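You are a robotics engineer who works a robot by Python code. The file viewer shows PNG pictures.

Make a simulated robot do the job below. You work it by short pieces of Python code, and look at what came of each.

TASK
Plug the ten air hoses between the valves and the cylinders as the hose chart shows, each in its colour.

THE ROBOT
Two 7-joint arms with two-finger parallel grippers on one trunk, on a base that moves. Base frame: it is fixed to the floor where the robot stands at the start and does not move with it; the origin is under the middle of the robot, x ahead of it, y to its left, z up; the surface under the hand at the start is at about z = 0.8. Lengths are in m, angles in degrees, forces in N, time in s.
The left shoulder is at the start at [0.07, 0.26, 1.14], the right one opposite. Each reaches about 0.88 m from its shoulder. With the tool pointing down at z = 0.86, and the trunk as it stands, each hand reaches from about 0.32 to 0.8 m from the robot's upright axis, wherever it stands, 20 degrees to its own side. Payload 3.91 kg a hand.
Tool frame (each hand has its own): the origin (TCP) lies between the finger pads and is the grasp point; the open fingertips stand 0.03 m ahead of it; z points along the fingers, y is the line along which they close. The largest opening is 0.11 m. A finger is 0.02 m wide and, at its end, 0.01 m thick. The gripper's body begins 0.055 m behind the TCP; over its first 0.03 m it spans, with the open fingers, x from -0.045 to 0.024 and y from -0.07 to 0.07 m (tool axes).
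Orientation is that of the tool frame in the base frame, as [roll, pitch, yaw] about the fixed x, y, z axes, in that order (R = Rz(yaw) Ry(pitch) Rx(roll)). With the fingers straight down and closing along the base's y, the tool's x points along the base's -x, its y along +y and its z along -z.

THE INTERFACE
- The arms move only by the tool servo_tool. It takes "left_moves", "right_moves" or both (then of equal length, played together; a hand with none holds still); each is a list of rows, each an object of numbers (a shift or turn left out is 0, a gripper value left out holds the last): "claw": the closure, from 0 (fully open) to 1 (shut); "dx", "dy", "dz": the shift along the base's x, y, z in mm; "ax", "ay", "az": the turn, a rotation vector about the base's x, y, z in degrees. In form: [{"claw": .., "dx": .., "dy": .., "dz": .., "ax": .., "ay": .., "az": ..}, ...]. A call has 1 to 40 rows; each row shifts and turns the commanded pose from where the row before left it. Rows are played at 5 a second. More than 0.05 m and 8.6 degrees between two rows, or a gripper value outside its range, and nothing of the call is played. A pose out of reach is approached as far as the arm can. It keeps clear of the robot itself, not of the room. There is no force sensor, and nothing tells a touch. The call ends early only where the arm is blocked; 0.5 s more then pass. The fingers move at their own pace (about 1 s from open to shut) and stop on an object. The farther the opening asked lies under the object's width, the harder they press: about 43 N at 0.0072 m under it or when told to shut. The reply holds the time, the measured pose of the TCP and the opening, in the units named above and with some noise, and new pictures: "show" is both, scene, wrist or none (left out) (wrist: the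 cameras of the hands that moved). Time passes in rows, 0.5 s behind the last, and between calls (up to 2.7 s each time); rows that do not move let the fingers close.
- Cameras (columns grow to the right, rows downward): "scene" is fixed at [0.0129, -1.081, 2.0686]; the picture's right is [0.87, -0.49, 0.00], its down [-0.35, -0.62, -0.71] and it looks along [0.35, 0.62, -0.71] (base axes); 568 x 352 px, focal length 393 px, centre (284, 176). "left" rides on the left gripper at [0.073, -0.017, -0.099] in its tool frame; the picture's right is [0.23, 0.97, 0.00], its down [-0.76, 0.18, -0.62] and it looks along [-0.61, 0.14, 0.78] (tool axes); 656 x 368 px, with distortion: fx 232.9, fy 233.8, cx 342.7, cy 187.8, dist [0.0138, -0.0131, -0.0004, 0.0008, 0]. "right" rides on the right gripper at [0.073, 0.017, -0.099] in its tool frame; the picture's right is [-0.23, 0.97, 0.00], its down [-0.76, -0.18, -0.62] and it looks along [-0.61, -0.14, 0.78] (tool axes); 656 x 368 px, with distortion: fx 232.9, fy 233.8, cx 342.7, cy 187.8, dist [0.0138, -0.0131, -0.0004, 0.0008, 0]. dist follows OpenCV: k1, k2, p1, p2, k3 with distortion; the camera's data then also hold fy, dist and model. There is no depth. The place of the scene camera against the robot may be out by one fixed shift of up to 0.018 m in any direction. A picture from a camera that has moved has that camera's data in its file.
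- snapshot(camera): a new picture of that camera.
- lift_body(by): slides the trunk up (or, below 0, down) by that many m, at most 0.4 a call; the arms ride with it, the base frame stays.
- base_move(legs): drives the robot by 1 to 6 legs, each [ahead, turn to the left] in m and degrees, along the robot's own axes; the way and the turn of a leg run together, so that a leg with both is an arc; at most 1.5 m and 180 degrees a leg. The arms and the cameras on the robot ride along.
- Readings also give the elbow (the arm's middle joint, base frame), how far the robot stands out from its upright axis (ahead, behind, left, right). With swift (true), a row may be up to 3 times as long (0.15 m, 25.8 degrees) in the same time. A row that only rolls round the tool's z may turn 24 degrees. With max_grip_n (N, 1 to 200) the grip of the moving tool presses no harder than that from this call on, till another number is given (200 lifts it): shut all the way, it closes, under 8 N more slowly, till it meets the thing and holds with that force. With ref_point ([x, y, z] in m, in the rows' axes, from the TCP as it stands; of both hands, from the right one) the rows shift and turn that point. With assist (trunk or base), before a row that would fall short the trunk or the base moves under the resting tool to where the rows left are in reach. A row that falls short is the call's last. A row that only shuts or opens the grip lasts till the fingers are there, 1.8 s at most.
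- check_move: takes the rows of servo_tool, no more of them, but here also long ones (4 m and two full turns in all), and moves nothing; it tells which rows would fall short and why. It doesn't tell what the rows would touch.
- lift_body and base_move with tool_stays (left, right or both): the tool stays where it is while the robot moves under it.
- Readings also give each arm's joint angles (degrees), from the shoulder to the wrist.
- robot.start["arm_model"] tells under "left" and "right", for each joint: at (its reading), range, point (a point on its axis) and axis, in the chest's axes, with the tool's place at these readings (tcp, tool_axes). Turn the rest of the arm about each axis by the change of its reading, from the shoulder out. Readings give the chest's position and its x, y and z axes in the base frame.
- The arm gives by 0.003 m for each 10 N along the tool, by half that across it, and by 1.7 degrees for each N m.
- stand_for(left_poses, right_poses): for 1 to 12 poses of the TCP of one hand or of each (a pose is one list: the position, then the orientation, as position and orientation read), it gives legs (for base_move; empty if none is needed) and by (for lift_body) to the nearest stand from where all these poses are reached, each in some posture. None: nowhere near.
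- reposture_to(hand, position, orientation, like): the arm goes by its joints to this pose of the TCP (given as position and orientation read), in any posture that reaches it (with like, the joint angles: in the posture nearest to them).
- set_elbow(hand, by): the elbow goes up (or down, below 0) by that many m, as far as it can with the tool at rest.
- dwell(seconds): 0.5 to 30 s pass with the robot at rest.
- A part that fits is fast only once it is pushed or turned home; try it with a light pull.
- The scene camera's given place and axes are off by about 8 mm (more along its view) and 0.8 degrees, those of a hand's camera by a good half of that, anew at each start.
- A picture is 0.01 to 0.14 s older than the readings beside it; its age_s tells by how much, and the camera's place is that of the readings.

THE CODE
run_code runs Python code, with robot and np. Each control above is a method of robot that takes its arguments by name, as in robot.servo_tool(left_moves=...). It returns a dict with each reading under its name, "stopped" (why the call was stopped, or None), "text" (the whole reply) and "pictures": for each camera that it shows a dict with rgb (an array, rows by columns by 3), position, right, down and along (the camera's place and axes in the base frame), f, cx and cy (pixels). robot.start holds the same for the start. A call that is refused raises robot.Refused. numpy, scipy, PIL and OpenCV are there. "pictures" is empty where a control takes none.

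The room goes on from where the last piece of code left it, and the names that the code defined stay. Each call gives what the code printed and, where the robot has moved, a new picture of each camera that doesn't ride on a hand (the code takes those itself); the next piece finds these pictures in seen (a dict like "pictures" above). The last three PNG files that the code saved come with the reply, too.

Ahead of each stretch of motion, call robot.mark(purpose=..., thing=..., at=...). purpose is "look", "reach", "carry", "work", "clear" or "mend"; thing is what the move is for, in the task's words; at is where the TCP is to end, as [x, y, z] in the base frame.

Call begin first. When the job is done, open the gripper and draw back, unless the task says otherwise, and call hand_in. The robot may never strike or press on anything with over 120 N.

Request:
begin()

```text
The code runs in /workdir/runs/start0.
time: 0.0
left_position: [0.4474, 0.0933, 1.2709]
left_orientation: [-179.9, -0.1, 180.0]
left_opening: 0.1099
left_joint angles: [166.9, -1.0, -145.7, 91.7, -26.6, 75.3, -172.1]
left_elbow: [0.1806, 0.2341, 1.5034]
right_position: [0.4238, -0.3861, 1.1402]
right_orientation: [-180.0, 0.0, -180.0]
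right_opening: 0.1102
right_joint angles: [-14.6, 145.9, 22.5, 114.0, -59.7, 46.2, 146.4]
right_elbow: [0.1775, -0.465, 1.4404]
trunk travel left (down, up): [-0.65, 0.29]
robot x, y, heading: [-0.003, -0.0013, 0.1]
stands out: [0.493, 0.284, 0.326, 0.543]
chest position: [-0.0002, 0.0006, 1.1403]
chest axes: [[1.0, 0.0, -0.0001], [0.0, 1.0, 0.0001], [0.0001, -0.0001, 1.0]]
at 0 s; pictures: scene
```

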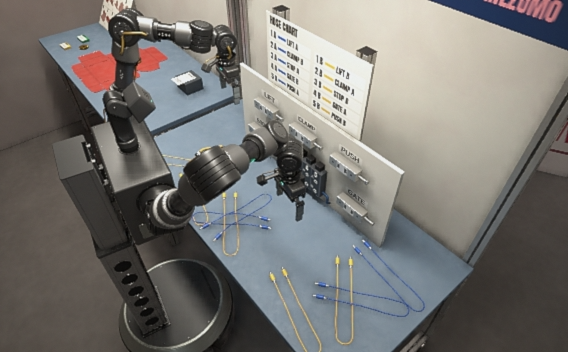

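```python
import json, os
from PIL import Image
print({k:(v if k not in('pictures','arm_model') else '...') for k,v in robot.start.items()})
print(robot.start['arm_model'])
def save(p,name,scale=2):
    im=Image.fromarray(p['rgb'].astype(np.uint8))
    im=im.resize((int(im.width*scale),int(im.height*scale)),Image.LANCZOS)
    im.save(name)
P={}
for c in ['scene','left','right']:
    r=robot.snapshot(camera=c)
    P[c]=r['pictures'][c]
    print(c,{k:v for k,v in P[c].items() if k!='rgb'})
    save(P[c],f'{c}0.png',2.5)
print(os.getcwd())
```

```text
{'stopped': None, 'text': 'time: 0.0\nleft_position: [0.4474, 0.0933, 1.2709]\nleft_orientation: [-179.9, -0.1, 180.0]\nleft_opening: 0.1099\nleft_joint angles: [166.9, -1.0, -145.7, 91.7, -26.6, 75.3, -172.1]\nleft_elbow: [0.1806, 0.2341, 1.5034]\nright_position: [0.4238, -0.3861, 1.1402]\nright_orientation: [-180.0, 0.0, -180.0]\nright_opening: 0.1102\nright_joint angles: [-14.6, 145.9, 22.5, 114.0, -59.7, 46.2, 146.4]\nright_elbow: [0.1775, -0.465, 1.4404]\ntrunk travel left (down, up): [-0.65, 0.29]\nrobot x, y, heading: [-0.003, -0.0013, 0.1]\nstands out: [0.493, 0.284, 0.326, 0.543]\nchest position: [-0.0002, 0.0006, 1.1403]\nchest axes: [[1.0, 0.0, -0.0001], [0.0, 1.0, 0.0001], [0.0001, -0.0001, 1.0]]', 'time': 0.0, 'left_position': [0.4474, 0.0933, 1.2709], 'left_orientation': [-179.9, -0.1, 180.0], 'left_opening': 0.1099, 'left_joint angles': [166.9, -1.0, -145.7, 91.7, -26.6, 75.3, -172.1], 'left_elbow': [0.1806, 0.2341, 1.5034], 'right_position': [0.4238, -0.3861, 1.1402], 'right_orientation': [-180.0, 0.0, -180.0], 'right_opening': 0.1102, 'right_joint angles': [-14.6, 145.9, 22.5, 114.0, -59.7, 46.2, 146.4], 'right_elbow': [0.1775, -0.465, 1.4404], 'trunk travel left (down, up)': [-0.65, 0.29], 'robot x, y, heading':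 [-0.003, -0.0013, 0.1], 'stands out': [0.493, 0.284, 0.326, 0.543], 'chest position': [-0.0002, 0.0006, 1.1403], 'chest axes': [[1.0, 0.0, -0.0001], [0.0, 1.0, 0.0001], [0.0001, -0.0001, 1.0]], 'pictures': '...', 'arm_model': '...'}
{'left': {'at': [166.89, -1.01, -145.74, 91.74, -26.6, 75.33, -172.08], 'range': [[-66.0, 170.0], [-23.0, 147.0], [-147.0, 147.0], [2.0, 144.0], [-84.0, 84.0], [-115.0, 115.0], [-172.0, 172.0]], 'point': [[0.0699, 0.188, 0.0001], [0.0699, 0.2603, 0.0], [0.0956, 0.2583, 0.1106], [0.1805, 0.2362, 0.3624], [0.3729, 0.1047, 0.3399], [0.4472, 0.0944, 0.3203], [0.4472, 0.0944, 0.2653]], 'axis': [[0.0, -1.0, 0.0001], [-0.974, 0.0, 0.2267], [-0.2267, 0.0175, -0.9738], [0.5516, 0.8263, -0.1135], [-0.2509, 0.0345, -0.9674], [0.1371, 0.9906, -0.0002], [0.0, 0.0002, 1.0]], 'slides': [False, False, False, False, False, False, False], 'tcp': [0.4472, 0.0944, 0.1303], 'tool_axes': [[-1.0, -0.0007, 0.0], [-0.0007, 1.0, -0.0002], [0.0, -0.0002, -1.0]]}, 'right': {'at': [-14.6, 145.88, 22.48, 114.01, -59.71, 46.18, 146.39], 'range': [[-66.0, 170.0], [-23.0, 147.0], [-147.0, 147.0], [2.0, 144.0], [-84.0, 84.0], [-115.0, 115.0], [-172.0, 172.0]], 'point': [[0.0699, -0.1876, 0.0001], [0.0699, -0.26, 0.0001], [0.0935, -0.3236, 0.0911], [0.1782, -0.4624, 0.3025], [0.3774, -0.3542, 0.2439], [0.424, -0.3852, 0.1902], [0.424, -0.3852, 0.1352]], 'axis': [[0.0, -1.0, 0.0001], [-0.9677, 0.0, 0.252], [0.2087, -0.5607, 0.8013], [-0.2394, 0.7651, 0.5978], [0.5764, -0.3834, 0.7216], [0.5539, 0.8326, 0.0], [0.0002, -0.0001, -1.0]], 'slides': [False, False, False, False, False, False, False], 'tcp': [0.424, -0.3852, 0.0002], 'tool_axes': [[-1.0, 0.0004, -0.0002], [0.0004, 1.0, -0.0001], [0.0002, -0.0001, -1.0]]}}
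scene {'position': array([ 0.0129, -1.081 ,  2.0686]), 'right': array([ 0.8711, -0.4911,  0.    ]), 'down': array([-0.3476, -0.6165, -0.7064]), 'along': array([ 0.347 ,  0.6153, -0.7078]), 'f': 393.0, 'cx': 284.0, 'cy': 176.0, 'age_s': 0.083}
left {'position': array([0.3735, 0.0772, 1.3691]), 'right': array([-0.228 ,  0.9737, -0.0012]), 'down': array([0.7605, 0.1788, 0.6242]), 'along': array([ 0.6079,  0.1415, -0.7813]), 'f': 232.9, 'cx': 342.7, 'cy': 187.8, 'fy': 233.8, 'dist': array([ 0.0138, -0.0131, -0.0004,  0.0008,  0.    ]), 'model': 'radial', 'age_s': 0.039}
right {'position': array([ 0.3528, -0.3677,  1.2387]), 'right': array([2.265e-01, 9.740e-01, 7.000e-04]), 'down': array([ 0.7617, -0.1777,  0.6231]), 'along': array([ 0.6071, -0.1406, -0.7821]), 'f': 232.9, 'cx': 342.7, 'cy': 187.8, 'fy': 233.8, 'dist': array([ 0.0138, -0.0131, -0.0004,  0.0008,  0.    ]), 'model': 'radial', 'age_s': 0.025}
/workdir/runs/start0
at 0 s; pictures: scene0.png, left0.png, right0.png
```

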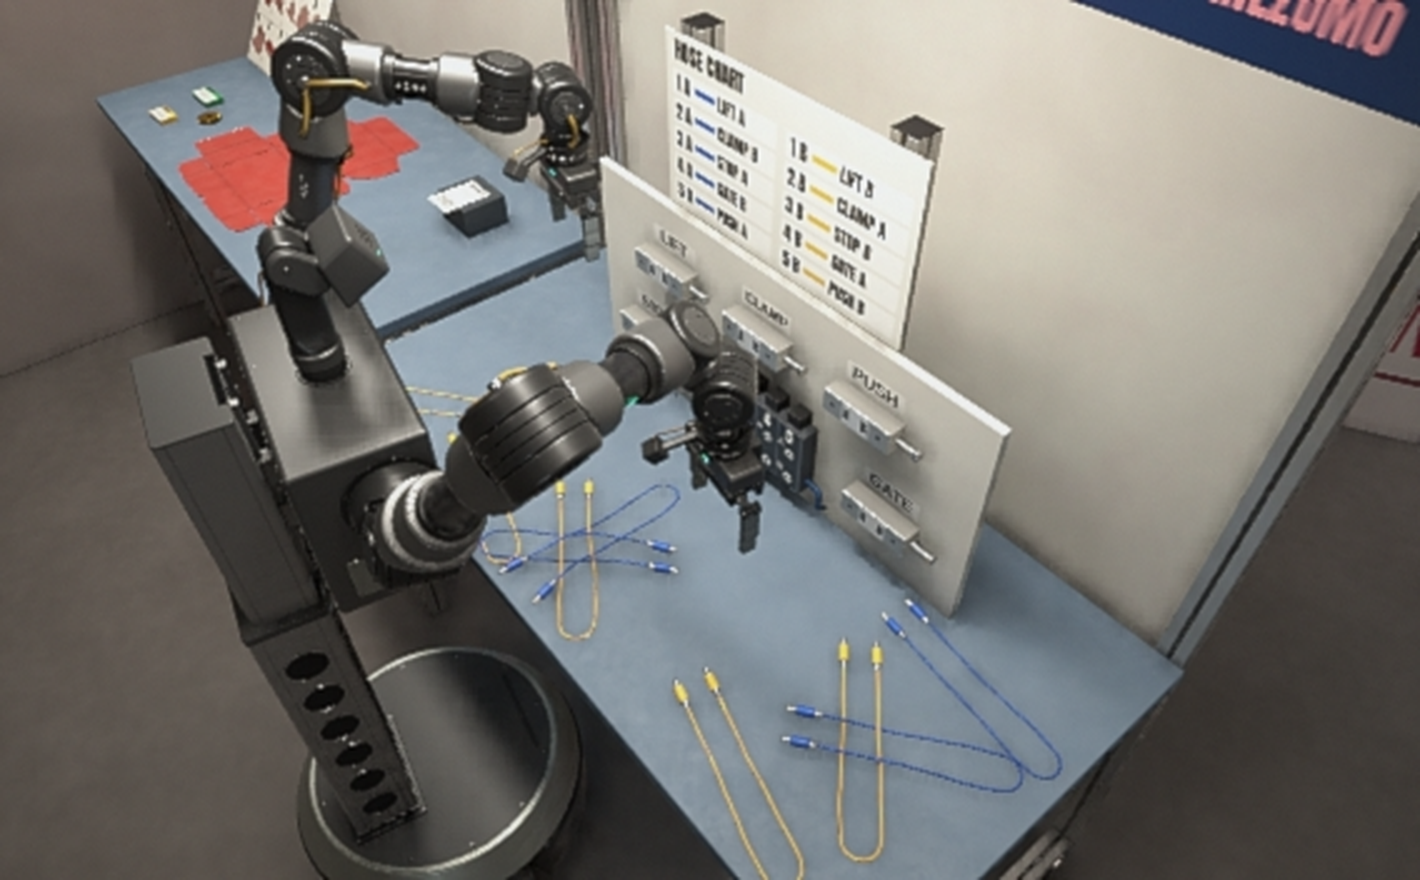

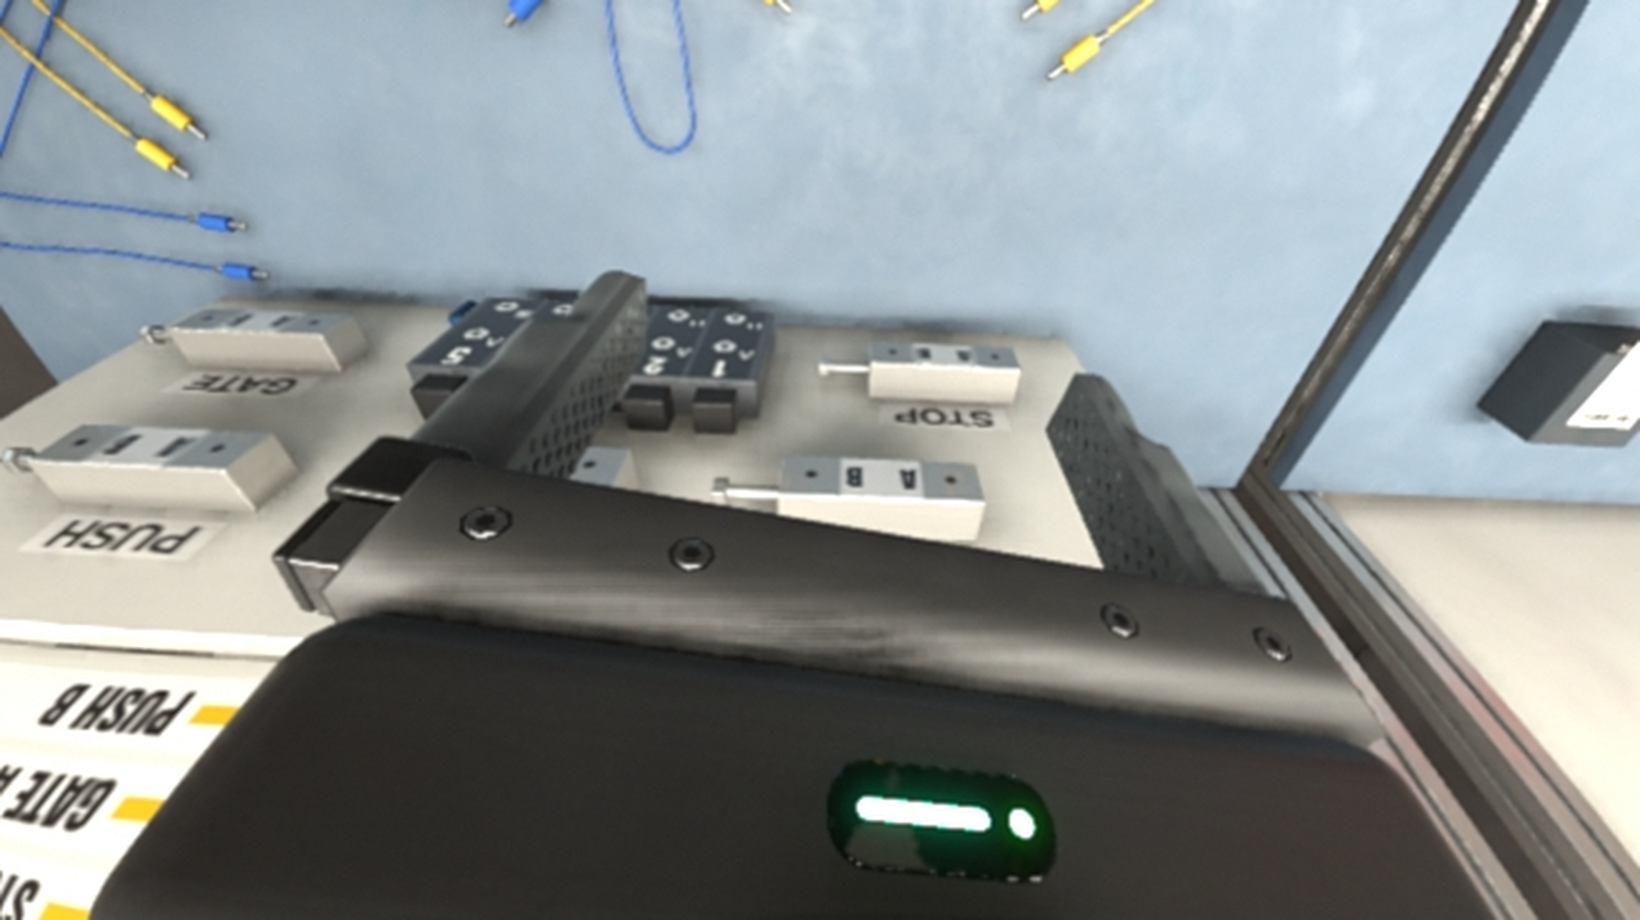

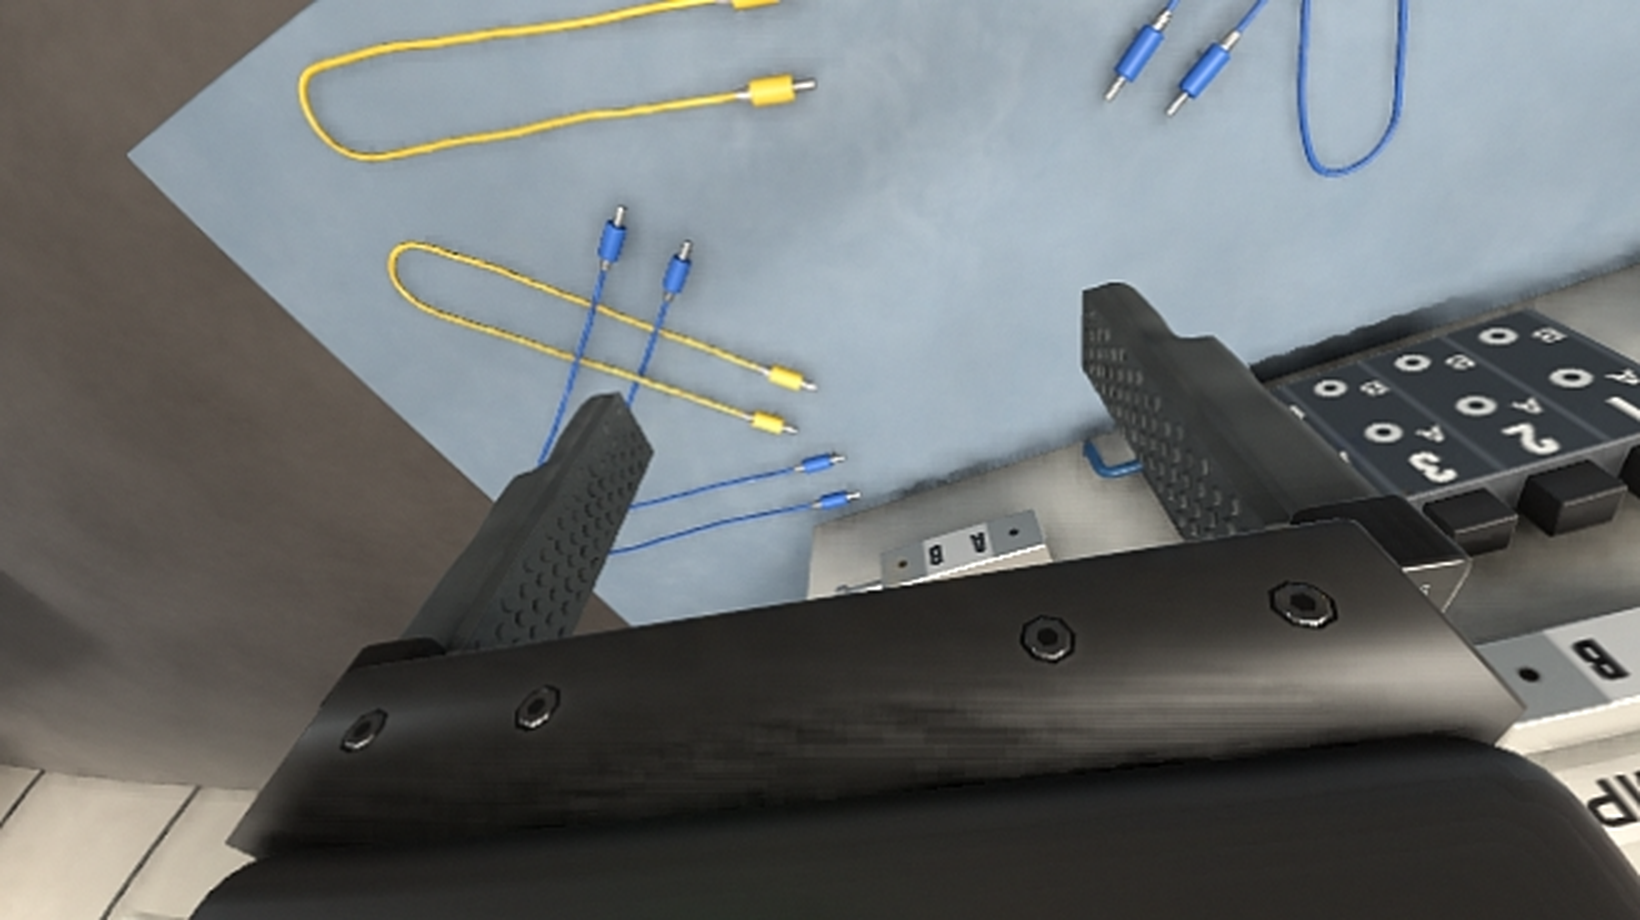

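```python
import cv2
from scipy.spatial.transform import Rotation as Rot
def snap(c,n=1):
    acc=None
    for i in range(n):
        r=robot.snapshot(camera=c); p=r['pictures'][c]
        acc=p['rgb'].astype(float) if acc is None else acc+p['rgb']
    p=dict(p); p['rgb']=acc/n; p['r']=r
    return p
def crop(p,box,name,scale=4,rot=False):
    x0,y0,x1,y1=box
    im=Image.fromarray(np.clip(p['rgb'],0,255).astype(np.uint8)).crop(box)
    im=im.resize((int(im.width*scale),int(im.height*scale)),Image.BICUBIC)
    if rot: im=im.rotate(180)
    im.save(name)
S0=snap('scene',12)
print(S0['r']['text'])
crop(S0,(255,0,395,150),'a.png',8)
crop(S0,(230,60,420,260),'b.png',6)
crop(S0,(150,130,450,352),'c.png',5)
```

```text
taken
at 0 s; pictures: a.png, b.png, c.png
```

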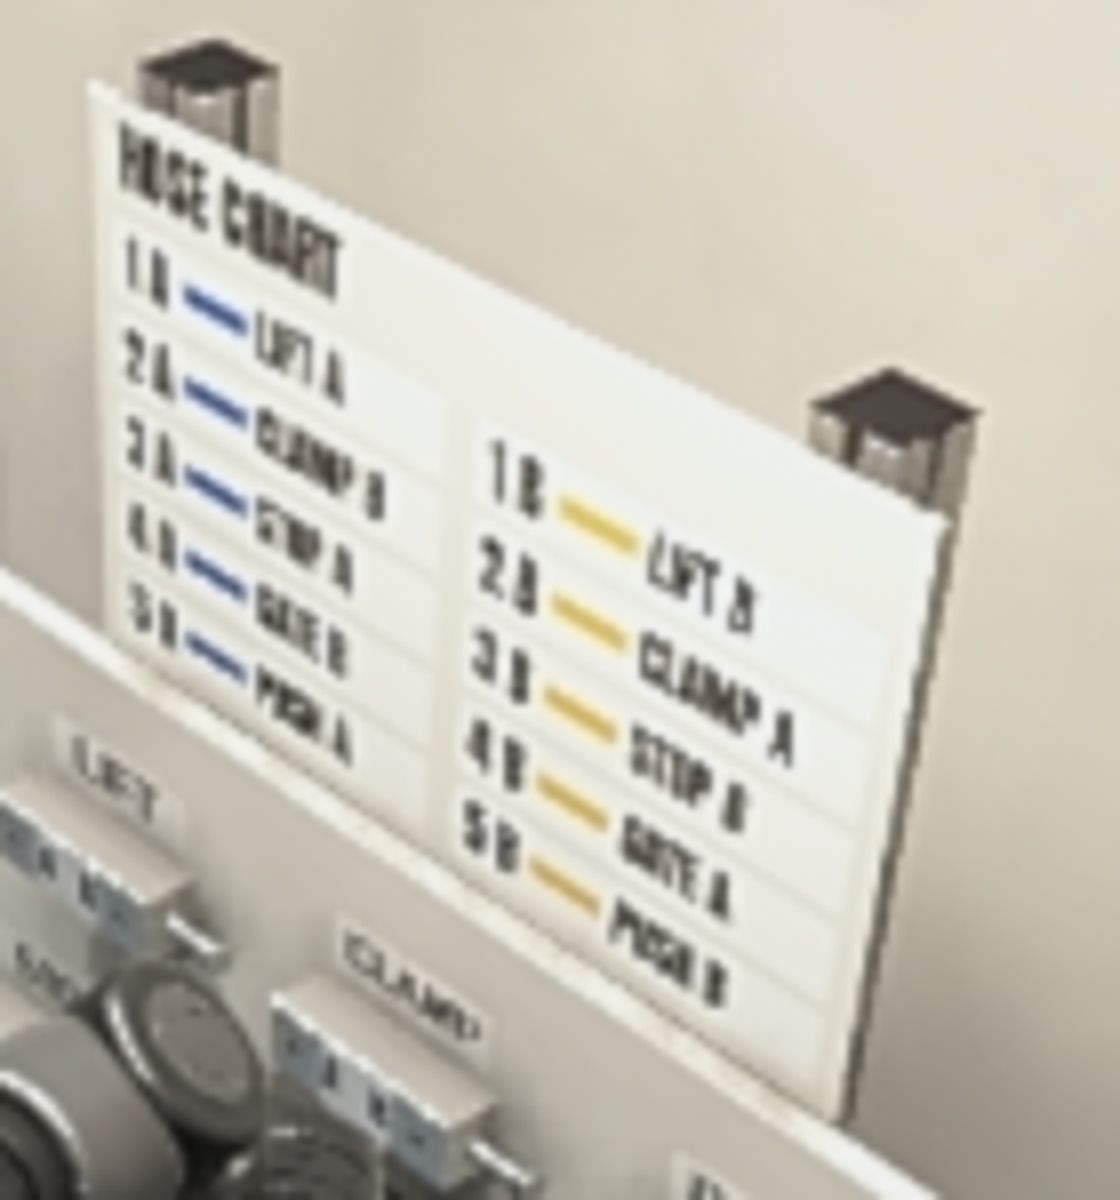

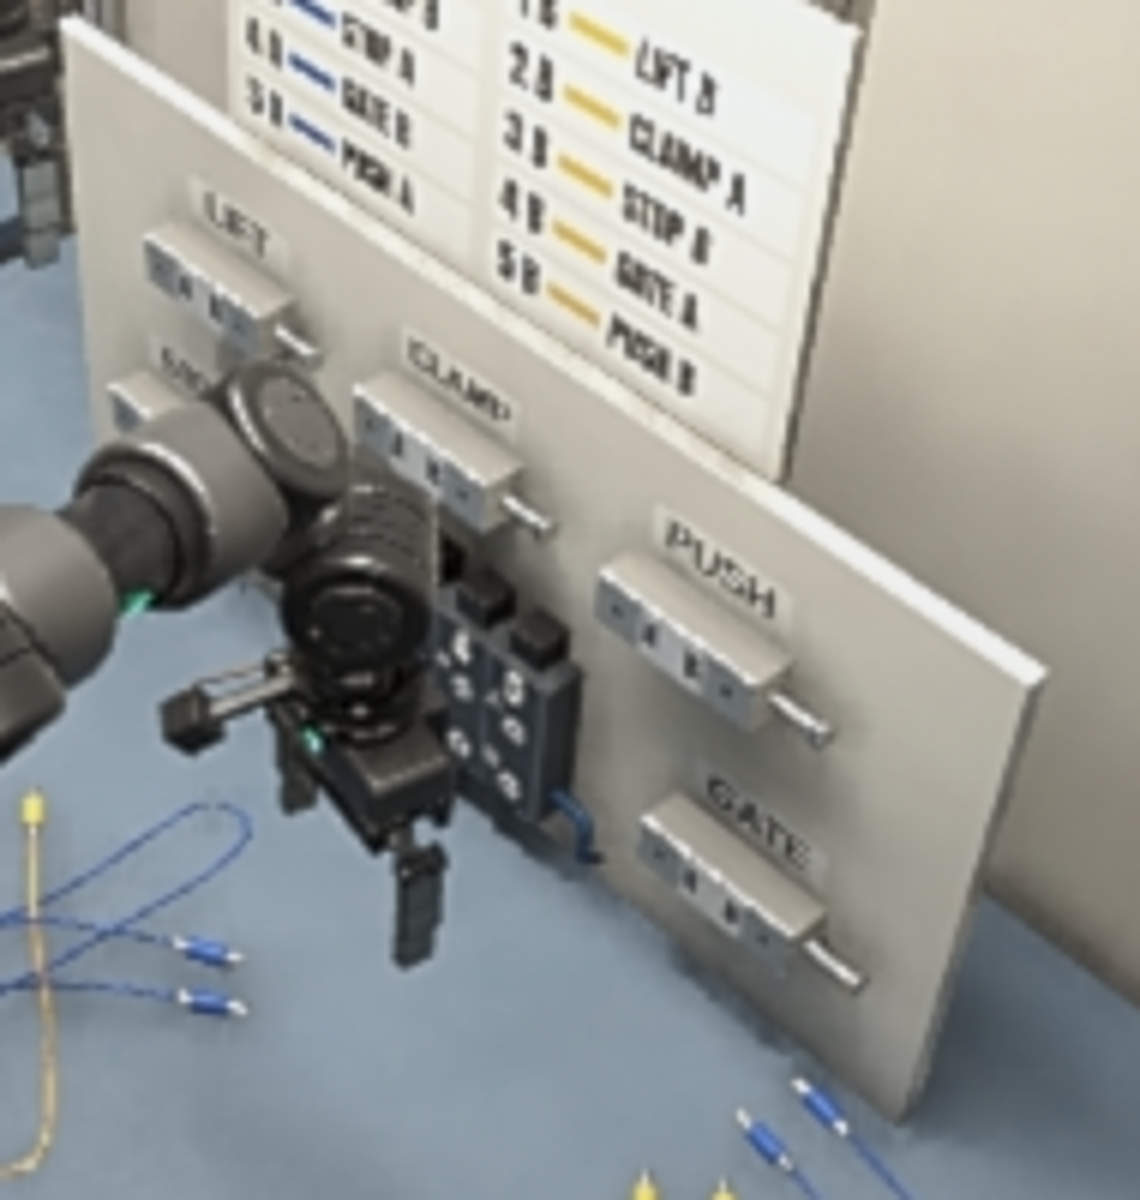

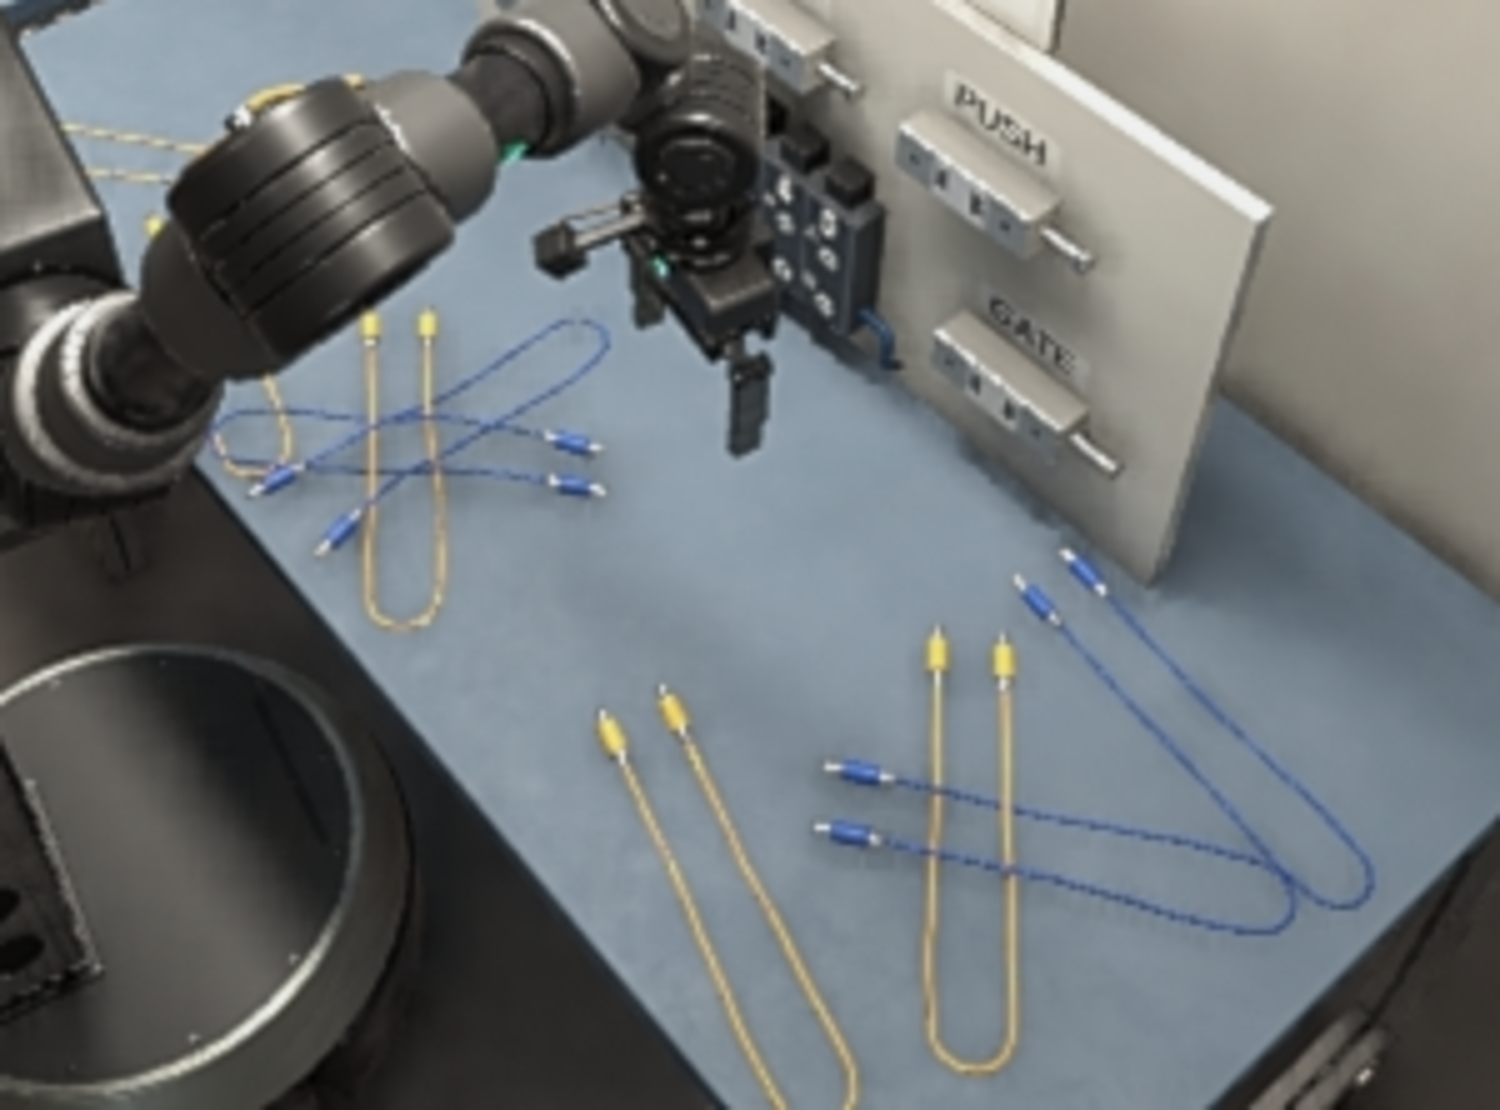

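```python
def camR(p): return np.array([p['right'],p['down'],p['along']],float)  # rows
def Kd(p):
    K=np.array([[p['f'],0,p['cx']],[0,p.get('fy',p['f']),p['cy']],[0,0,1]],float)
    d=np.array(p.get('dist',np.zeros(5)),float)
    return K,d
def proj(p,X):
    X=np.asarray(X,float); sh=X.shape[:-1]; X=X.reshape(-1,3)
    Xc=(X-p['position'])@camR(p).T
    K,d=Kd(p)
    z=np.where(Xc[:,2]>1e-3,Xc[:,2],np.nan)
    x=Xc[:,0]/z;y=Xc[:,1]/z;r2=x*x+y*y
    rad=1+d[0]*r2+d[1]*r2*r2
    xd=x*rad+2*d[2]*x*y+d[3]*(r2+2*x*x); yd=y*rad+d[2]*(r2+2*y*y)+2*d[3]*x*y
    uv=np.stack([K[0,0]*xd+K[0,2],K[1,1]*yd+K[1,2]],1)
    uv[r2>3.6]=np.nan
    return uv.reshape(sh+(2,))
def ray(p,u,v):
    K,d=Kd(p)
    xy=cv2.undistortPointsIter(np.array([[[u,v]]],float),K,d,None,None,(cv2.TERM_CRITERIA_COUNT,50,1e-9))[0,0]
    r=camR(p).T@np.array([xy[0],xy[1],1]); return r/np.linalg.norm(r)
def hit(p,u,v,ax=2,val=0.8):
    r=ray(p,u,v); t=(val-p['position'][ax])/r[ax]; return p['position']+t*r
def tri(obs):
    A=np.zeros((3,3));b=np.zeros(3)
    for p,u,v in obs:
        r=ray(p,u,v);M=np.eye(3)-np.outer(r,r);A+=M;b+=M@p['position']
    X=np.linalg.solve(A,b)
    return X,[np.round(proj(p,X)-[u,v],1) for p,u,v in obs]
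from PIL import ImageDraw
def sample(p,X):
    uv=proj(p,X); uv=np.nan_to_num(uv,nan=-100).astype(np.float32)
    return cv2.remap(p['rgb'].astype(np.float32),uv[...,0],uv[...,1],cv2.INTER_CUBIC)
def top(p,name=None,z=0.8,xr=(0.15,0.85),yr=(-0.95,0.65),res=0.001,grid=0.1):
    xs=np.arange(xr[1],xr[0],-res);ys=np.arange(yr[1],yr[0],-res)
    Y,X=np.meshgrid(ys,xs)
    im=sample(p,np.stack([X,Y,np.full_like(X,z)],-1))
    im=Image.fromarray(np.clip(im,0,255).astype(np.uint8));d=ImageDraw.Draw(im)
    for x in np.arange(np.ceil(xr[0]/grid)*grid,xr[1],grid):
        v=(xr[1]-x)/res; d.line([(0,v),(12,v)],fill=(255,0,0)); d.text((14,v-5),f'{x:.2f}',fill=(255,0,0))
        for y in np.arange(np.ceil(yr[0]/grid)*grid,yr[1],grid):
            u=(yr[1]-y)/res; d.line([(u-3,v),(u+3,v)],fill=(255,0,0)); d.line([(u,v-3),(u,v+3)],fill=(255,0,0))
    for y in np.arange(np.ceil(yr[0]/grid)*grid,yr[1],grid):
        u=(yr[1]-y)/res; d.text((u-12,2),f'{y:.2f}',fill=(255,0,0))
    if name: im.save(name)
    return im
L0=snap('left',8);R0=snap('right',8)
top(S0,'a.png');top(L0,'b.png');top(R0,'c.png')
```

```text
at 0 s; pictures: a.png, b.png, c.png
```

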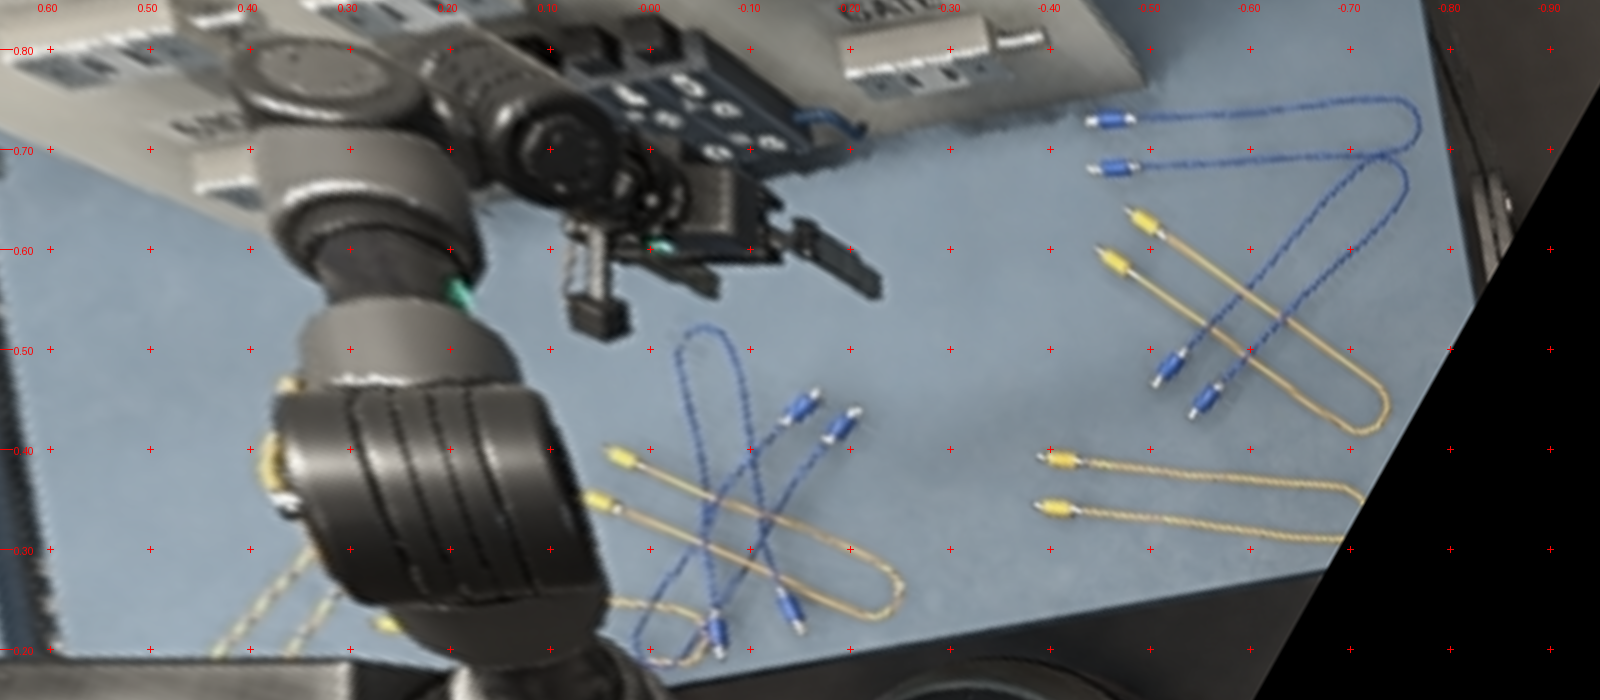

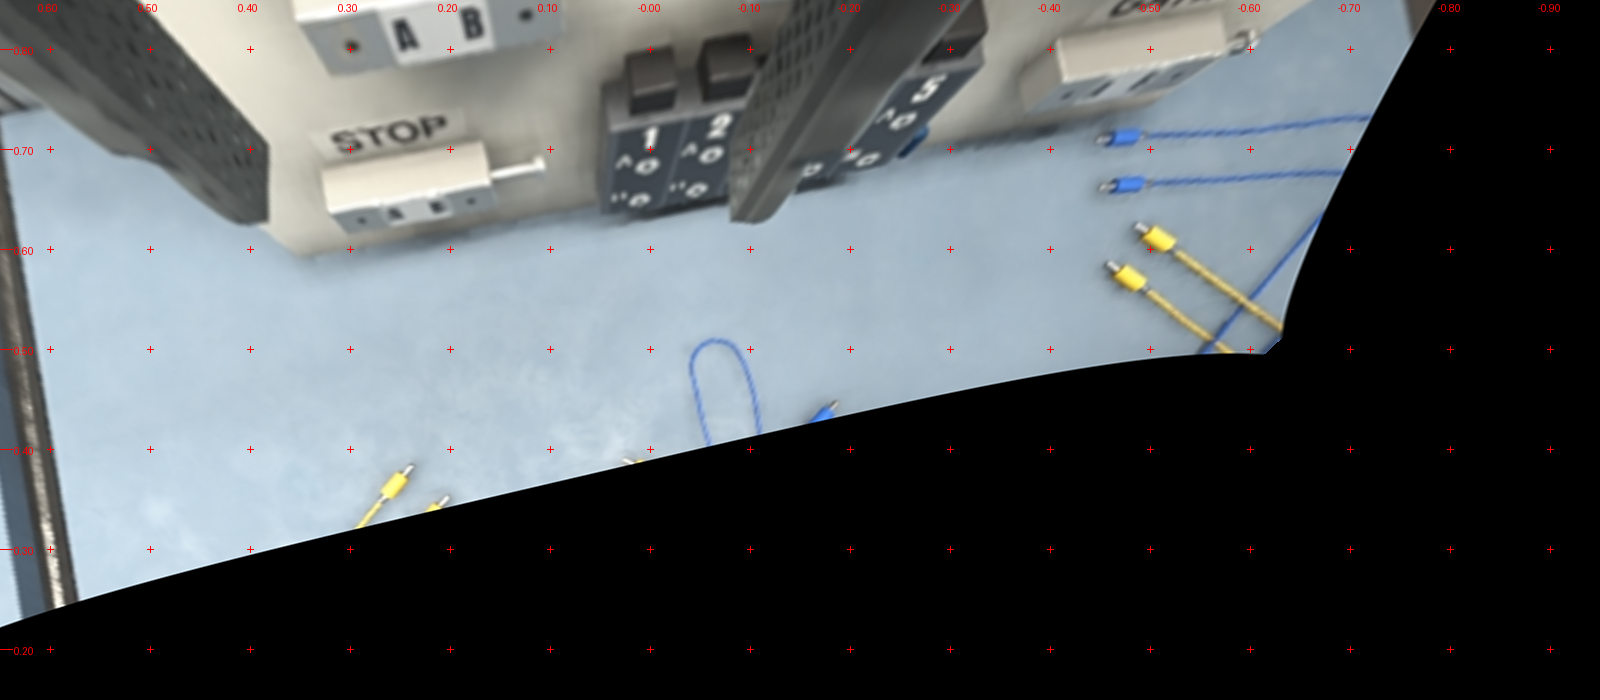

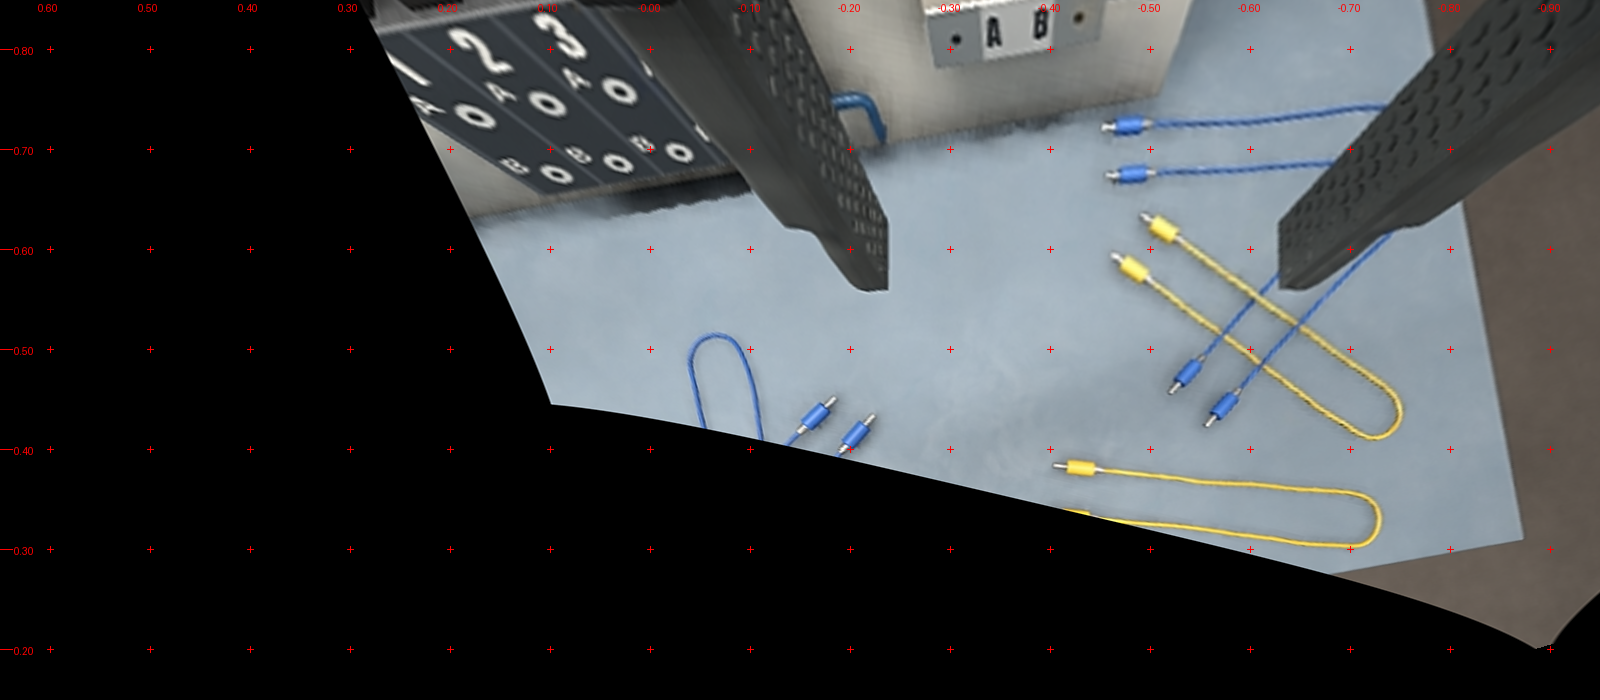

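```python
import time
t=time.time()
for i in range(6):
    r=robot.snapshot(camera='right'); p=r['pictures']['right']
    print(p['position'],p['along'],p['right'],p['age_s'])
print(time.time()-t, r.keys())
print([m for m in dir(robot) if not m.startswith('_')])
crop(R0,(400,80,656,300),'a.png',6,True)
crop(L0,(0,80,450,240),'b.png',3.6,True)
crop(R0,(220,0,520,200),'c.png',5,True)
```

```text
[ 0.3528 -0.3677  1.2387] [ 0.6071 -0.1406 -0.7821] [2.265e-01 9.740e-01 7.000e-04] 0.025
[ 0.3528 -0.3677  1.2387] [ 0.6071 -0.1406 -0.7821] [2.265e-01 9.740e-01 7.000e-04] 0.025
[ 0.3528 -0.3677  1.2387] [ 0.6071 -0.1406 -0.7821] [2.265e-01 9.740e-01 7.000e-04] 0.025
[ 0.3528 -0.3677  1.2387] [ 0.6071 -0.1406 -0.7821] [2.265e-01 9.740e-01 7.000e-04] 0.025
[ 0.3528 -0.3677  1.2387] [ 0.6071 -0.1406 -0.7821] [2.265e-01 9.740e-01 7.000e-04] 0.025
[ 0.3528 -0.3677  1.2387] [ 0.6071 -0.1406 -0.7821] [2.265e-01 9.740e-01 7.000e-04] 0.025
2.3933398723602295 dict_keys(['stopped', 'text', 'taken', 'pictures'])
['Refused', 'start']
at 0 s; pictures: a.png, b.png, c.png
```

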